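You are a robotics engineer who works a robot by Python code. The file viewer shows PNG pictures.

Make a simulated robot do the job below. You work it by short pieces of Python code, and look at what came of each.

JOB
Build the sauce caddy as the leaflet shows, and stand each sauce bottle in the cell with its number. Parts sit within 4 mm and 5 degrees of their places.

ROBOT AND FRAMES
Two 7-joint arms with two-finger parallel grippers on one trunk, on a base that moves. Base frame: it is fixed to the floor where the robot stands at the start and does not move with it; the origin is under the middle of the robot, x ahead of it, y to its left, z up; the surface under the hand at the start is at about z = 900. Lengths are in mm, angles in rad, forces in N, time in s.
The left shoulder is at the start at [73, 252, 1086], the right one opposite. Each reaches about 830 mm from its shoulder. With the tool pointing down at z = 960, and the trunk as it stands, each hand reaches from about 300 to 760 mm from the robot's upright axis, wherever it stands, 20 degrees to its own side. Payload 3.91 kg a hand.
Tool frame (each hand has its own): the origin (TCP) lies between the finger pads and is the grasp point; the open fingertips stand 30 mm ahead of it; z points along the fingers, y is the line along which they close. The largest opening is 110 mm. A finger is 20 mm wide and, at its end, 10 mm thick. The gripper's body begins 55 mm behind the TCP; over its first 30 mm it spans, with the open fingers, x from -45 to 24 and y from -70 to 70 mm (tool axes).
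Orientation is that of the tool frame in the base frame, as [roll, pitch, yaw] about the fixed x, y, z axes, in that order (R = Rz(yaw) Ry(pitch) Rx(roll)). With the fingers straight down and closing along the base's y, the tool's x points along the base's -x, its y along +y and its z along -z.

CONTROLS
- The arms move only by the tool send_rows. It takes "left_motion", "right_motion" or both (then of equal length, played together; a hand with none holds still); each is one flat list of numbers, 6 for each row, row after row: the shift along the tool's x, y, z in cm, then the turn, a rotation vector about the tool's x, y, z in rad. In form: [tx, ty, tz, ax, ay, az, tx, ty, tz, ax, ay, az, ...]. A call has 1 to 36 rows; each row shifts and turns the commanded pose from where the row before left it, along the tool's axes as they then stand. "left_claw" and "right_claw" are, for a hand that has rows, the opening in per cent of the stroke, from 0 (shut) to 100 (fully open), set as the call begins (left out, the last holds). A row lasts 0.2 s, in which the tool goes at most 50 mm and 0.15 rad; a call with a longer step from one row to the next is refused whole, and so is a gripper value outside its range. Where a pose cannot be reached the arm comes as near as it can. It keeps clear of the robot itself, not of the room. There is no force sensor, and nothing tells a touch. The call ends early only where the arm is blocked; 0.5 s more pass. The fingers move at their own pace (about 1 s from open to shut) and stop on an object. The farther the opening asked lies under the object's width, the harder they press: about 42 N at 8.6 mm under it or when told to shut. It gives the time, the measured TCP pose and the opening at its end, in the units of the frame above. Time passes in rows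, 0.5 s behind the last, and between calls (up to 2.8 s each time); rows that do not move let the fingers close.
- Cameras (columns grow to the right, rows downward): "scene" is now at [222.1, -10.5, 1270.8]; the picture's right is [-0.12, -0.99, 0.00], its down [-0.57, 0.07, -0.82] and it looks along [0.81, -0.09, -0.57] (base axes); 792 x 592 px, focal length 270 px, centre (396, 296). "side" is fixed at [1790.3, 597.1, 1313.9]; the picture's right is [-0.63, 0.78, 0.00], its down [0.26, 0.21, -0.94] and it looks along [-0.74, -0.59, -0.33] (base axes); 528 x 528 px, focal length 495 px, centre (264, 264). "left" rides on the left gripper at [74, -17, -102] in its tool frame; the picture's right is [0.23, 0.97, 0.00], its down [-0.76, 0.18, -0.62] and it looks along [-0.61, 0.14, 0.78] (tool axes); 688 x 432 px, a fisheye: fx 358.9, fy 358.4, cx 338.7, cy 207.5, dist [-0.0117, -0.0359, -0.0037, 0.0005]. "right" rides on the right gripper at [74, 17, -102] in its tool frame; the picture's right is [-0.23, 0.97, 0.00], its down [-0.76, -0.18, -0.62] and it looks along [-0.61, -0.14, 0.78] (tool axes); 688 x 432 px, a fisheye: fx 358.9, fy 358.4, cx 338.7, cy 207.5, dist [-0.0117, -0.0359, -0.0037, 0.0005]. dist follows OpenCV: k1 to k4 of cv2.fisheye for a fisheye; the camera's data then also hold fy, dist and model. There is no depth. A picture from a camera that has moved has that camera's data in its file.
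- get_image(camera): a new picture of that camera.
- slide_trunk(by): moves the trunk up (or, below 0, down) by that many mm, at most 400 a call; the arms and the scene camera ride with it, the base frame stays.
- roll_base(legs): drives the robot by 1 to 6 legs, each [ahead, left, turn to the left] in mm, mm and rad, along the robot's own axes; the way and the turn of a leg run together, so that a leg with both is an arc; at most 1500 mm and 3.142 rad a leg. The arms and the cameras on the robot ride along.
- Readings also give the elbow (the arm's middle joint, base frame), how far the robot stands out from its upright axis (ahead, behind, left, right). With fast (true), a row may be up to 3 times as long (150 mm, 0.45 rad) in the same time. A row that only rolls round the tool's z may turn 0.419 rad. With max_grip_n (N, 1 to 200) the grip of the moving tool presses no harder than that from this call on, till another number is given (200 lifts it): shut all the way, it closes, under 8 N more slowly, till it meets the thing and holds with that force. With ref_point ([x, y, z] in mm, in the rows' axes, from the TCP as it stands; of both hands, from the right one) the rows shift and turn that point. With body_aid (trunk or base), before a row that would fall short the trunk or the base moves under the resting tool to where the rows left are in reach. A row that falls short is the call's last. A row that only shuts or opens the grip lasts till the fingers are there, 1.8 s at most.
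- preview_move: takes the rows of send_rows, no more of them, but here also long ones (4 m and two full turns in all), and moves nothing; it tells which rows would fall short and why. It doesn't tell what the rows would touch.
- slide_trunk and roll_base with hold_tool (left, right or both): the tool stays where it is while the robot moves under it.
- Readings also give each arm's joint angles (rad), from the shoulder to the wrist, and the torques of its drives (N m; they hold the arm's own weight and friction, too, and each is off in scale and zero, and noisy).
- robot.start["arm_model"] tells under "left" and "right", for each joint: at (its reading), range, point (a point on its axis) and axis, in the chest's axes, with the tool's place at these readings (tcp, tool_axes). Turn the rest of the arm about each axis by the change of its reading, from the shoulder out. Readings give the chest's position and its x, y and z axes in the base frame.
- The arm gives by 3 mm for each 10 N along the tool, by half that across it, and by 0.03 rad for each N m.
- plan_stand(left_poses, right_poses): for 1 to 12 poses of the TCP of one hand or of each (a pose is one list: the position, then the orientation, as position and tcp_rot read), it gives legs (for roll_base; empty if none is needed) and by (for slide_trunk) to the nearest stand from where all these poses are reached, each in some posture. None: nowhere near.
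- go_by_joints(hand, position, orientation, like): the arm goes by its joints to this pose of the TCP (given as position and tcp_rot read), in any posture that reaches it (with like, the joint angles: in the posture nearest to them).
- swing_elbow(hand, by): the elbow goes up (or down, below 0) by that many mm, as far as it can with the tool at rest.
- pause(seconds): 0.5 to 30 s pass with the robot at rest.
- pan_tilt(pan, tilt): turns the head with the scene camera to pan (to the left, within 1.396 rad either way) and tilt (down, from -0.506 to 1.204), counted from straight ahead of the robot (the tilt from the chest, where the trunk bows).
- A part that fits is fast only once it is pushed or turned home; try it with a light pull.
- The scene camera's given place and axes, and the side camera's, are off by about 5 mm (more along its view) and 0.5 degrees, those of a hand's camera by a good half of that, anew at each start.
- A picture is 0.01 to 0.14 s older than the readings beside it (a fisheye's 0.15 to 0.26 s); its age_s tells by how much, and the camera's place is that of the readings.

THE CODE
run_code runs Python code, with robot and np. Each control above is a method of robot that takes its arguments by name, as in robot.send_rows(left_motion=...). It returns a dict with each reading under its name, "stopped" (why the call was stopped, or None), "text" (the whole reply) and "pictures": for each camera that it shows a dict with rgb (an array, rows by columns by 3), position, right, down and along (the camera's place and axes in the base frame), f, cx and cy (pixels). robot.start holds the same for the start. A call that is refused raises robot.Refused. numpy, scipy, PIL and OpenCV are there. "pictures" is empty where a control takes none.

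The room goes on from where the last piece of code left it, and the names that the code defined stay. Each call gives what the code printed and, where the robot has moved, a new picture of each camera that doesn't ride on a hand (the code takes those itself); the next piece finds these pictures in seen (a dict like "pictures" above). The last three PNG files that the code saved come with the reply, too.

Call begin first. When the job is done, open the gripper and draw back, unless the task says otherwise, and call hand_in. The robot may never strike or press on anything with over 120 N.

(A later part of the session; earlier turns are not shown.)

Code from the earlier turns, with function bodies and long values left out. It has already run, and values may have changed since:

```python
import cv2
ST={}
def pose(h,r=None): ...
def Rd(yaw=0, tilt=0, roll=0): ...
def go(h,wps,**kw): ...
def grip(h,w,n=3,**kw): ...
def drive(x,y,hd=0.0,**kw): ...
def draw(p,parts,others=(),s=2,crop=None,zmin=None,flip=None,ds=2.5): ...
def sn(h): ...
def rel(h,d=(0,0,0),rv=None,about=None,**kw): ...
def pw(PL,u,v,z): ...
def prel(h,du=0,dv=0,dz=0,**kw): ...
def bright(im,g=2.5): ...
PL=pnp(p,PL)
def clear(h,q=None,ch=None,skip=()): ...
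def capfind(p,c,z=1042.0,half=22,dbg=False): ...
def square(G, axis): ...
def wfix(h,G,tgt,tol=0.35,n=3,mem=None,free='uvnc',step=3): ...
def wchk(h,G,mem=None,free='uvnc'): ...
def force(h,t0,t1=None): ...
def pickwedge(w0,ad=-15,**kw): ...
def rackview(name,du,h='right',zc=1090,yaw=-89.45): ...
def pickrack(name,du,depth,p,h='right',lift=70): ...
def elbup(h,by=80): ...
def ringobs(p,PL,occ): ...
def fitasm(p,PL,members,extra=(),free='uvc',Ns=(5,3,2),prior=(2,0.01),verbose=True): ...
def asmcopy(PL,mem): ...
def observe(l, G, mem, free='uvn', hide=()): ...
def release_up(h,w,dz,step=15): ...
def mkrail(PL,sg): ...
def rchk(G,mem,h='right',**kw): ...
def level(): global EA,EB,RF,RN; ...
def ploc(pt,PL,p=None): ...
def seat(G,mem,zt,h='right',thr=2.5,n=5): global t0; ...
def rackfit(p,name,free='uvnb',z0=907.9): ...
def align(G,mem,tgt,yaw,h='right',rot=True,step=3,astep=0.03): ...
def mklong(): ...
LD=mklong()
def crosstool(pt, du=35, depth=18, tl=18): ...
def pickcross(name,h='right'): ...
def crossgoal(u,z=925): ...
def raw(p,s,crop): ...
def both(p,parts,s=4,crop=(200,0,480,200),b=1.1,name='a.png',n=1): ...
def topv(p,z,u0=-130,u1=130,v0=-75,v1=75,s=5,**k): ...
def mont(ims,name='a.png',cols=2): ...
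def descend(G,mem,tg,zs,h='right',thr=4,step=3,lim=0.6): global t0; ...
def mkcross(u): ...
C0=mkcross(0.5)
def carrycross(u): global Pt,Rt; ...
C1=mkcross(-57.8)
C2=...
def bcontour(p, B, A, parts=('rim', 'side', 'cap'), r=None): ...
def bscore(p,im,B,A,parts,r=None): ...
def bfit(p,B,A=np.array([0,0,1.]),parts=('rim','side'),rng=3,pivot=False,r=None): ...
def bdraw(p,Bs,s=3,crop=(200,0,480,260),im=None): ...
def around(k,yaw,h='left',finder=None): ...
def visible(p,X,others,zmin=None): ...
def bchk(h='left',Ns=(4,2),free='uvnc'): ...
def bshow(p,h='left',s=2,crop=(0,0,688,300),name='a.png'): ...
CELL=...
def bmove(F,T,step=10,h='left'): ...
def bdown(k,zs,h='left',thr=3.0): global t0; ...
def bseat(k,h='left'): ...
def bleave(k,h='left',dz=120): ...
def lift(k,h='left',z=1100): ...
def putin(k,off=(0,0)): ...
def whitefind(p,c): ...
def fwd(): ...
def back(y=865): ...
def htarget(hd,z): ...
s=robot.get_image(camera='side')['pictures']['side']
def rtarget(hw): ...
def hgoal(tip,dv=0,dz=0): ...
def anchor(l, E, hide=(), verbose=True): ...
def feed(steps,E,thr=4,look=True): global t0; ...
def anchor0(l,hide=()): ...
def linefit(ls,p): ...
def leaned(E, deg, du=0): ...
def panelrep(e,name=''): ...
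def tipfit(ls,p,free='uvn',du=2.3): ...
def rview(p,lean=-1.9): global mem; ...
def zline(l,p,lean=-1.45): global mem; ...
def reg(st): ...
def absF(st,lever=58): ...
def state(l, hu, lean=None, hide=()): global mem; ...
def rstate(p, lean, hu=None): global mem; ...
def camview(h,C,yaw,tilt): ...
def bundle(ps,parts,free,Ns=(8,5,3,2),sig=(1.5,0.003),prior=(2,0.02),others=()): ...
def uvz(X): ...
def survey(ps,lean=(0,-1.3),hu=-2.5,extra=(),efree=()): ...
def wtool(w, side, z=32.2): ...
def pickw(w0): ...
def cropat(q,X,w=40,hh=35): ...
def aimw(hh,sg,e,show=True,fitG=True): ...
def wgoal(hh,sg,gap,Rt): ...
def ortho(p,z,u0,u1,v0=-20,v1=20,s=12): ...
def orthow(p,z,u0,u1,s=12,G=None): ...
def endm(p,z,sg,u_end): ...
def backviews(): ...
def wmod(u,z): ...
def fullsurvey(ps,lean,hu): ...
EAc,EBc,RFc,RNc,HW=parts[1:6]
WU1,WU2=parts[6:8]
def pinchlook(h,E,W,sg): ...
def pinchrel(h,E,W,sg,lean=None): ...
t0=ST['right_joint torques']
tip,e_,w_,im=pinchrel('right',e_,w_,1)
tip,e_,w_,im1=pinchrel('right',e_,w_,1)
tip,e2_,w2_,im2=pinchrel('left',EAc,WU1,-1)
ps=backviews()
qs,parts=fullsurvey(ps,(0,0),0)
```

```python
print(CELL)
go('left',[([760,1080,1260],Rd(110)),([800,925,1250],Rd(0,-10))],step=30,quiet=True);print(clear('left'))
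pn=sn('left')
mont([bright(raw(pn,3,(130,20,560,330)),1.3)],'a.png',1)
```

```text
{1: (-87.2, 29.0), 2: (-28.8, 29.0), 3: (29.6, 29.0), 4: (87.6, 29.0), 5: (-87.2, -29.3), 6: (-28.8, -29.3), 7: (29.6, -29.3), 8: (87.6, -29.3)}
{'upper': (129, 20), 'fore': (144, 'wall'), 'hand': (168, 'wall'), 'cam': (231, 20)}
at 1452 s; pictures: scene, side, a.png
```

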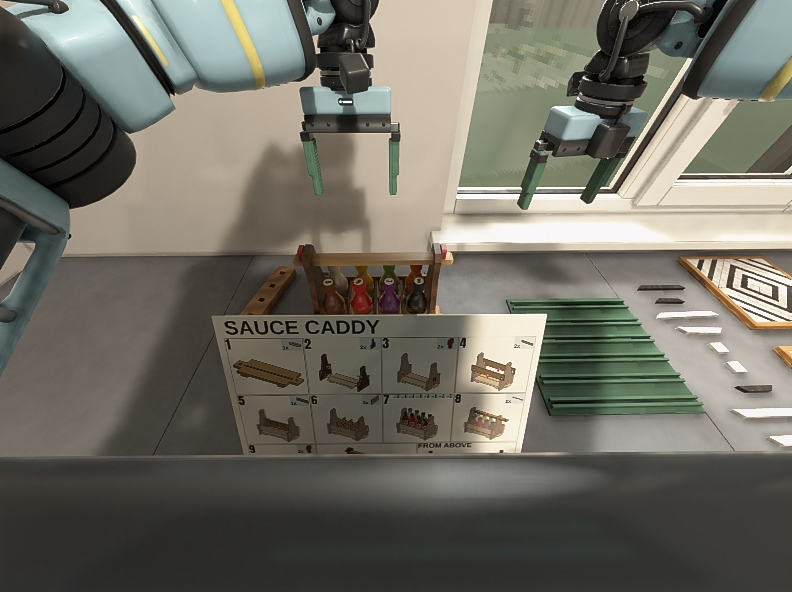

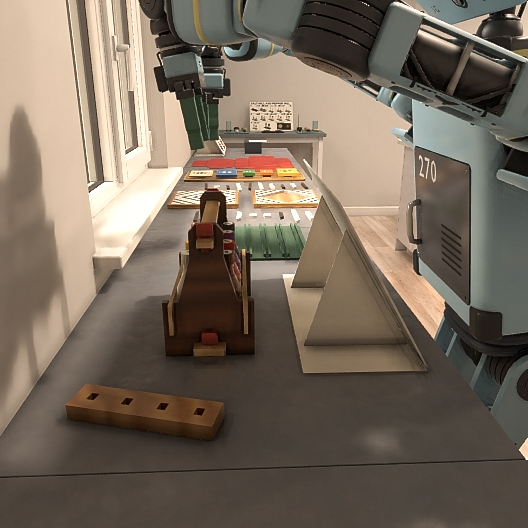

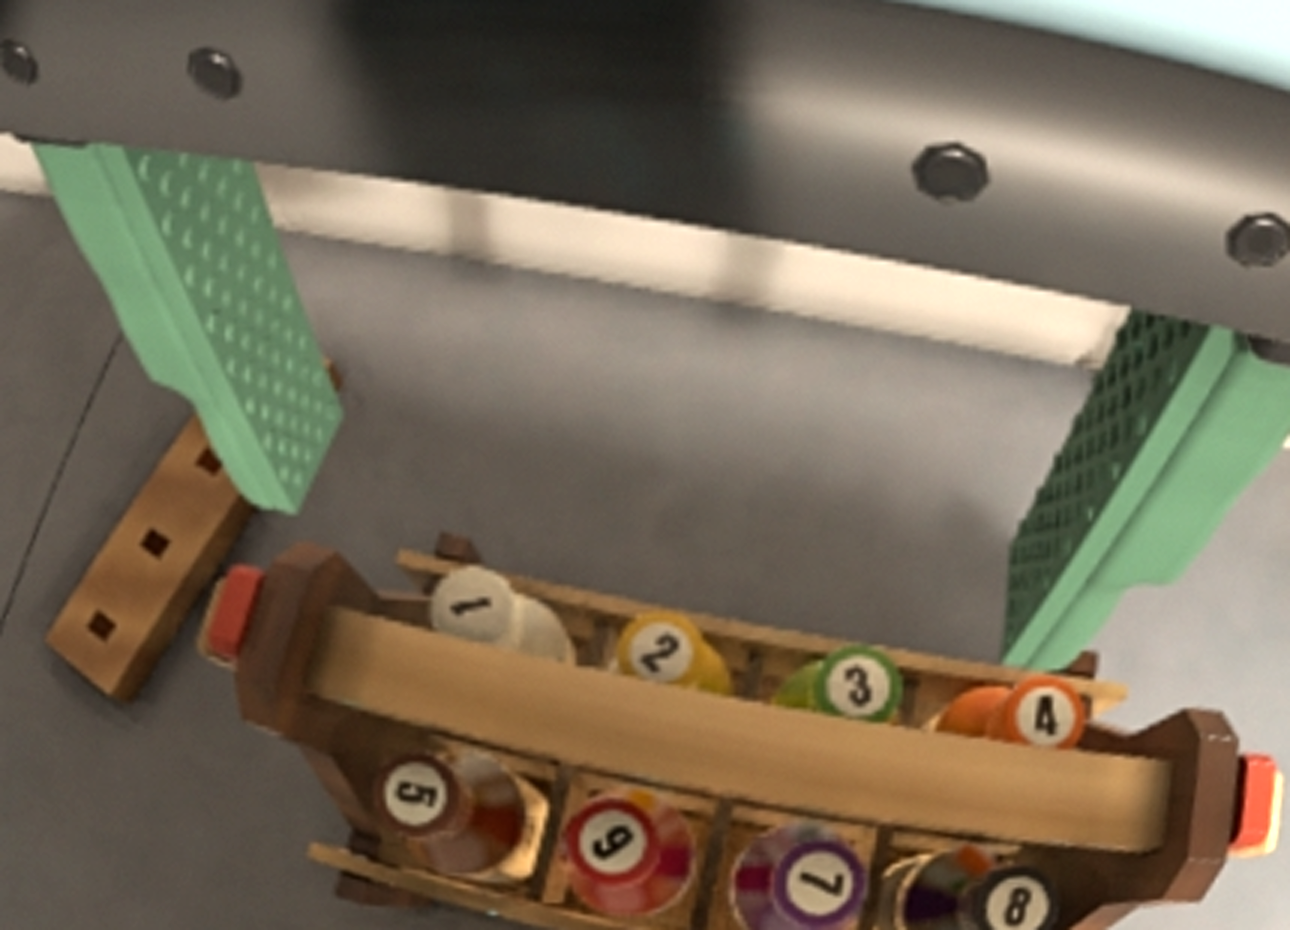

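```python
EAc,EBc,RFc,RNc,HW=parts[1:6];WU1,WU2=parts[6:8]
q=anchor0(pn,[HW,WU1,WU2])
for k,(u,v) in CELL.items():
    X,sc=capfind(q,pw(PL,u,v,1067.5),z=1067.5,half=16);print(k,(uvz(X)[:2]-[u,v]).round(1),round(float(sc),1))
go('left',[([720,1180,1290],Rd(20))],step=30,quiet=True,claw=100);print(clear('left'))
go('right',[([720,560,1290],Rd(-60))],step=30,quiet=True,claw=100);print(clear('right'))
```

```text
1 [-0.2  3.8] 20.5
2 [ 1.2 -0.8] 37.5
3 [0.5 0.5] 53.5
4 [-0.5 -0.2] 59.0
5 [0.8 0.2] 59.8
6 [0.  0.8] 59.5
7 [0.  0.2] 61.4
8 [-0.5  0.8] 70.3
{'upper': (219, 20), 'fore': (258, 'wall'), 'hand': (219, 20), 'cam': (220, 20)}
{'upper': (236, 20), 'fore': (262, 'wall'), 'hand': (227, 20), 'cam': (231, 20)}
at 1458 s; pictures: scene, side
```

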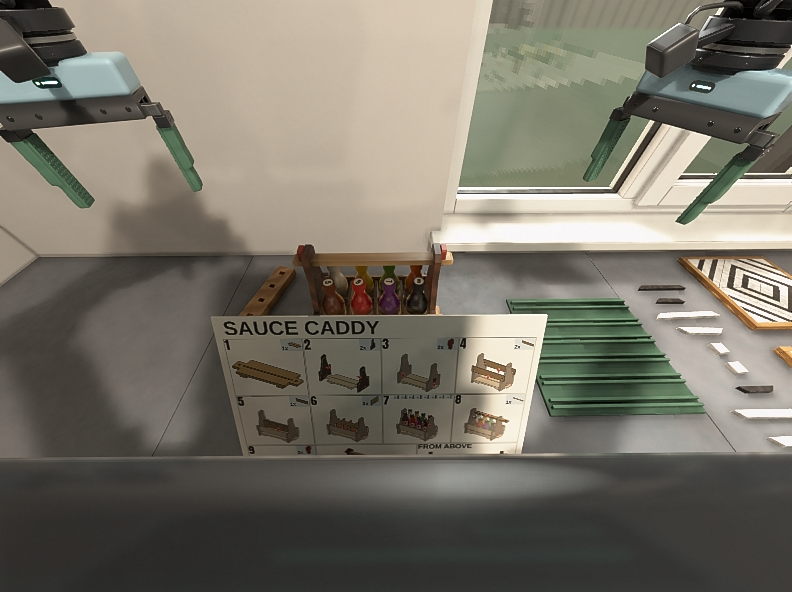

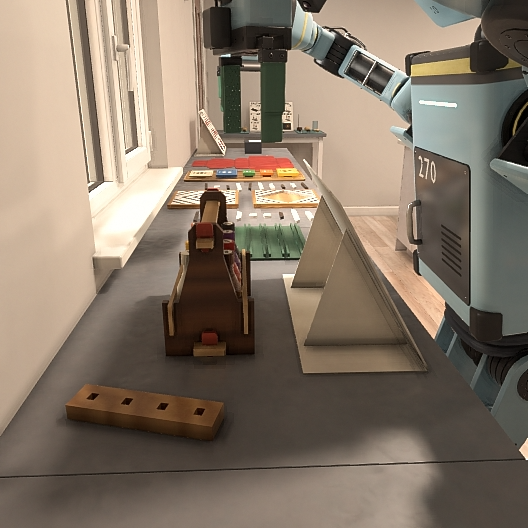

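```python
ims=[]
for qq in(q,qs[0],qs[1]):
    for k in(1,2):
        u,v=CELL[k];im=bright(ortho(qq,1067.5,u-20,u+20,v-20,v+20,8),1.3).copy()
        cv2.circle(im,(160,160),int(12.7*8),(255,0,255),1);cv2.drawMarker(im,(160,160),(255,0,255));ims.append(im)
mont(ims,'b.png',6)
drive(160,880,0)
s=sn('scene');mont([cv2.resize(s['rgb'][230:560,230:570],None,fx=4,fy=4,interpolation=cv2.INTER_CUBIC)],'a.png',1)
```

```text
base [158.4 881.1] hd -0.001 trunk [-510.0, 5.0] chest [ 148.  879. 1258.] head [0.0, 0.848] t 1460.0
Traceback (most recent call last):
  File "code222", line 8, in <module>
    s=sn('scene');mont([cv2.resize(s['rgb'][230:560,230:570],None,fx=4,fy=4,interpolation=cv2.INTER_CUBIC)],'a.png',1)
  File "code40", line 10, in sn
    def sn(h): return settools(cal(snap(h)))
                               ~~~^^^^^^^^^
  File "code26", line 11, in cal
    def cal(p): return corr(blend(p,.5,.4),XC[p['name']])
                            ~~~~~^^^^^^^^^
  File "code23", line 9, in blend
    h=p['name'];P,R=p['tcp'];q=dict(p)
                    ~^^^^^^^
KeyError: 'tcp'
at 1461 s; pictures: scene, side, b.png
```

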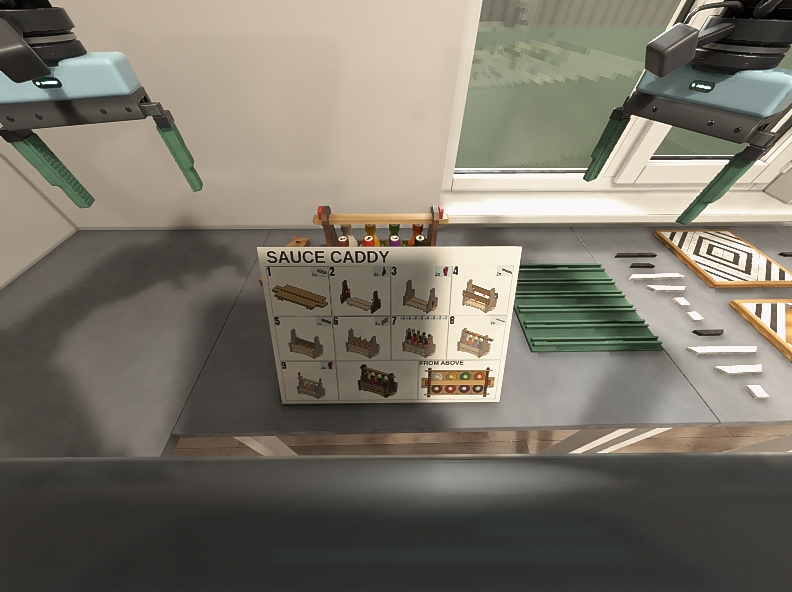

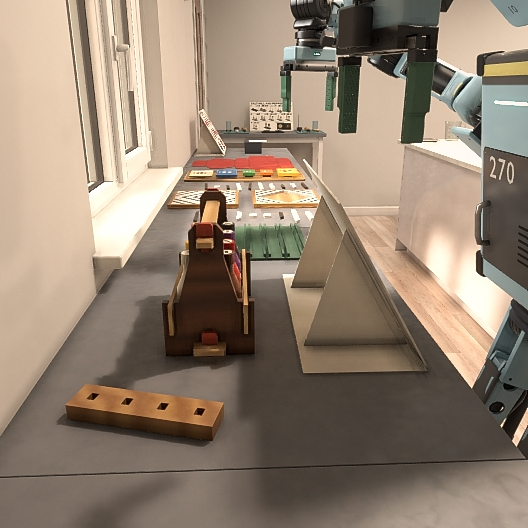

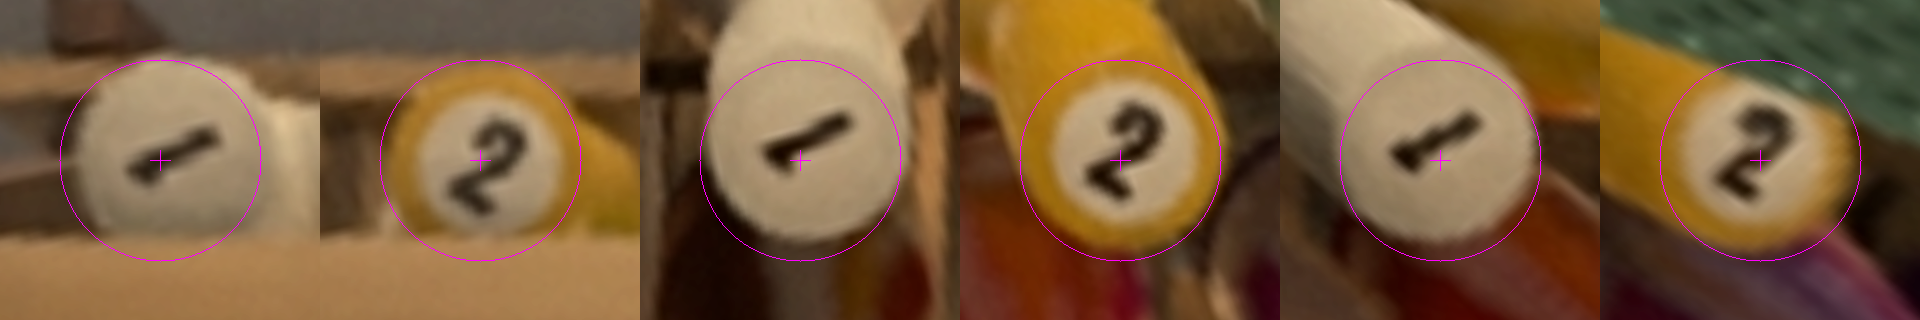

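```python
acc=np.mean([robot.get_image(camera='scene')['pictures']['scene']['rgb'].astype(float) for _ in range(3)],0).astype(np.uint8)
M=cv2.getPerspectiveTransform(np.float32([[258,246],[522,246],[501,403],[282,403]]),np.float32([[0,0],[1600,0],[1600,1150],[0,1150]]))
mont([cv2.warpPerspective(acc,M,(1600,1150),flags=cv2.INTER_CUBIC)],'a.png',1)
print(ST['left_width'],ST['right_width'],pose('left')[0],pose('right')[0])
```

```text
109.7 109.5 [ 583.23 1192.57 1289.5 ] [ 582.17  569.16 1288.2 ]
at 1461 s; pictures: a.png
```

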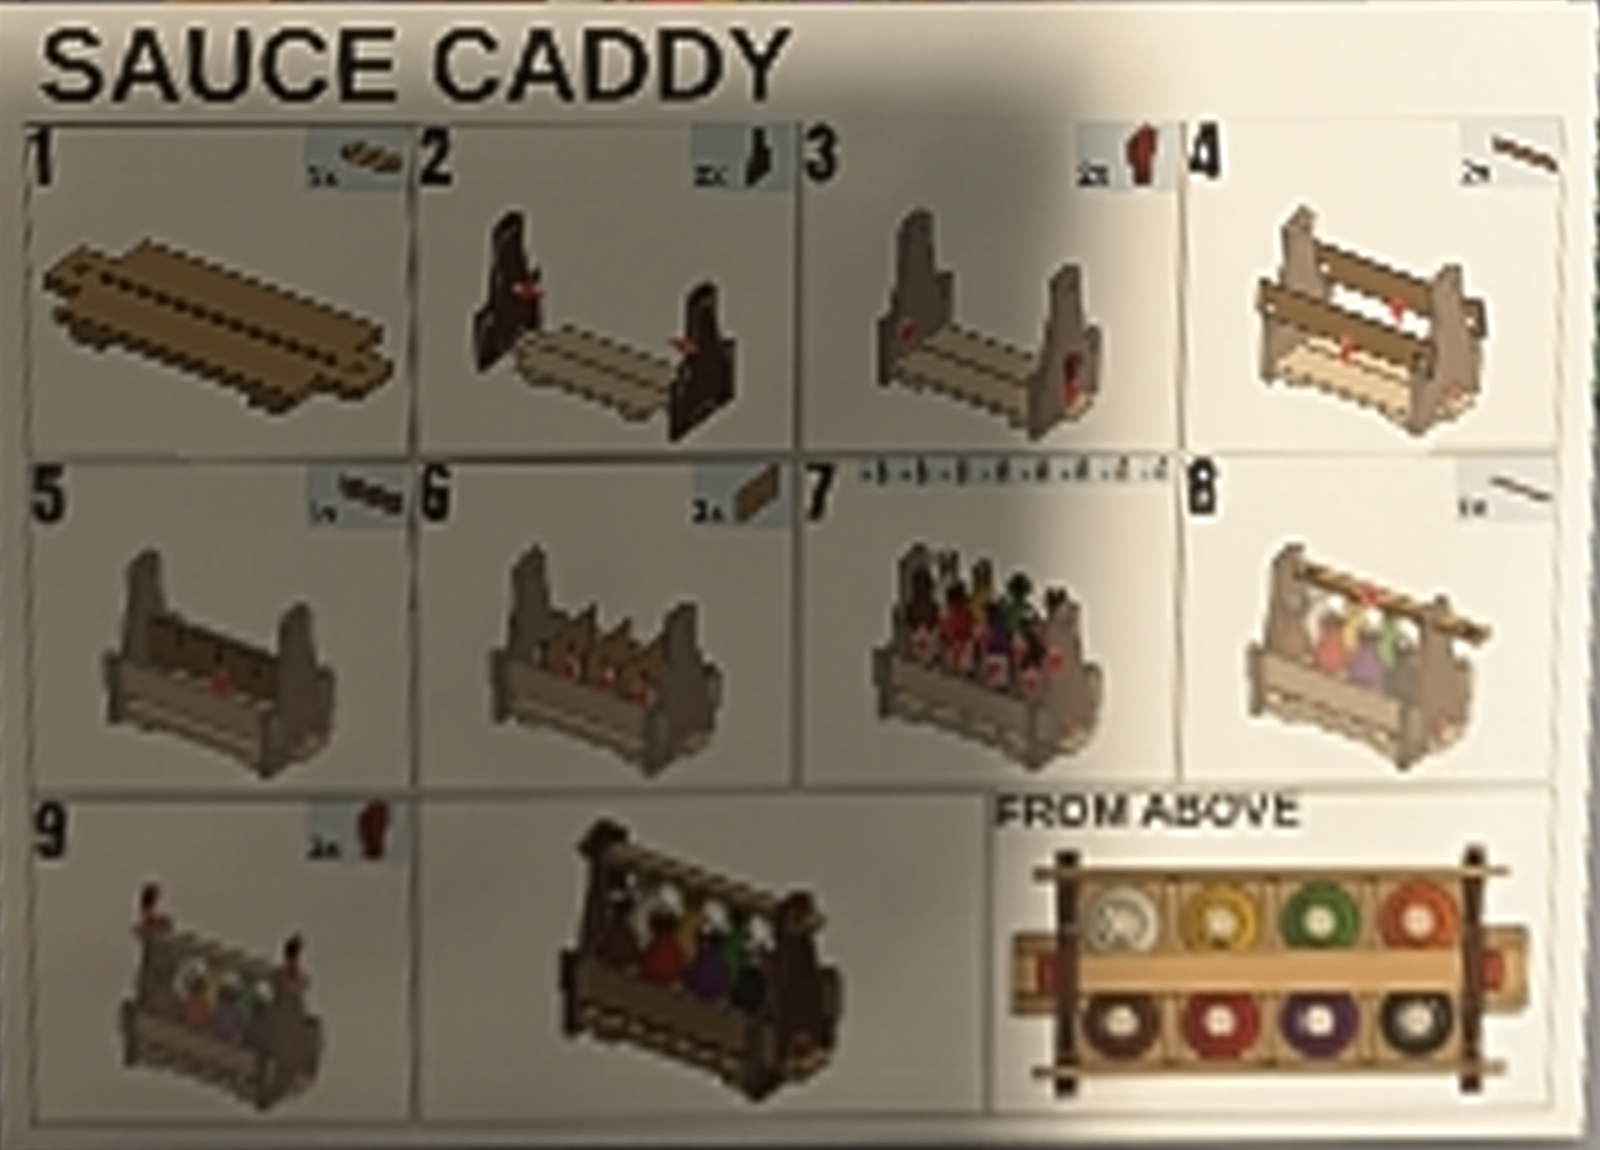

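Request:
hand_in()

```text
Handed in.
```

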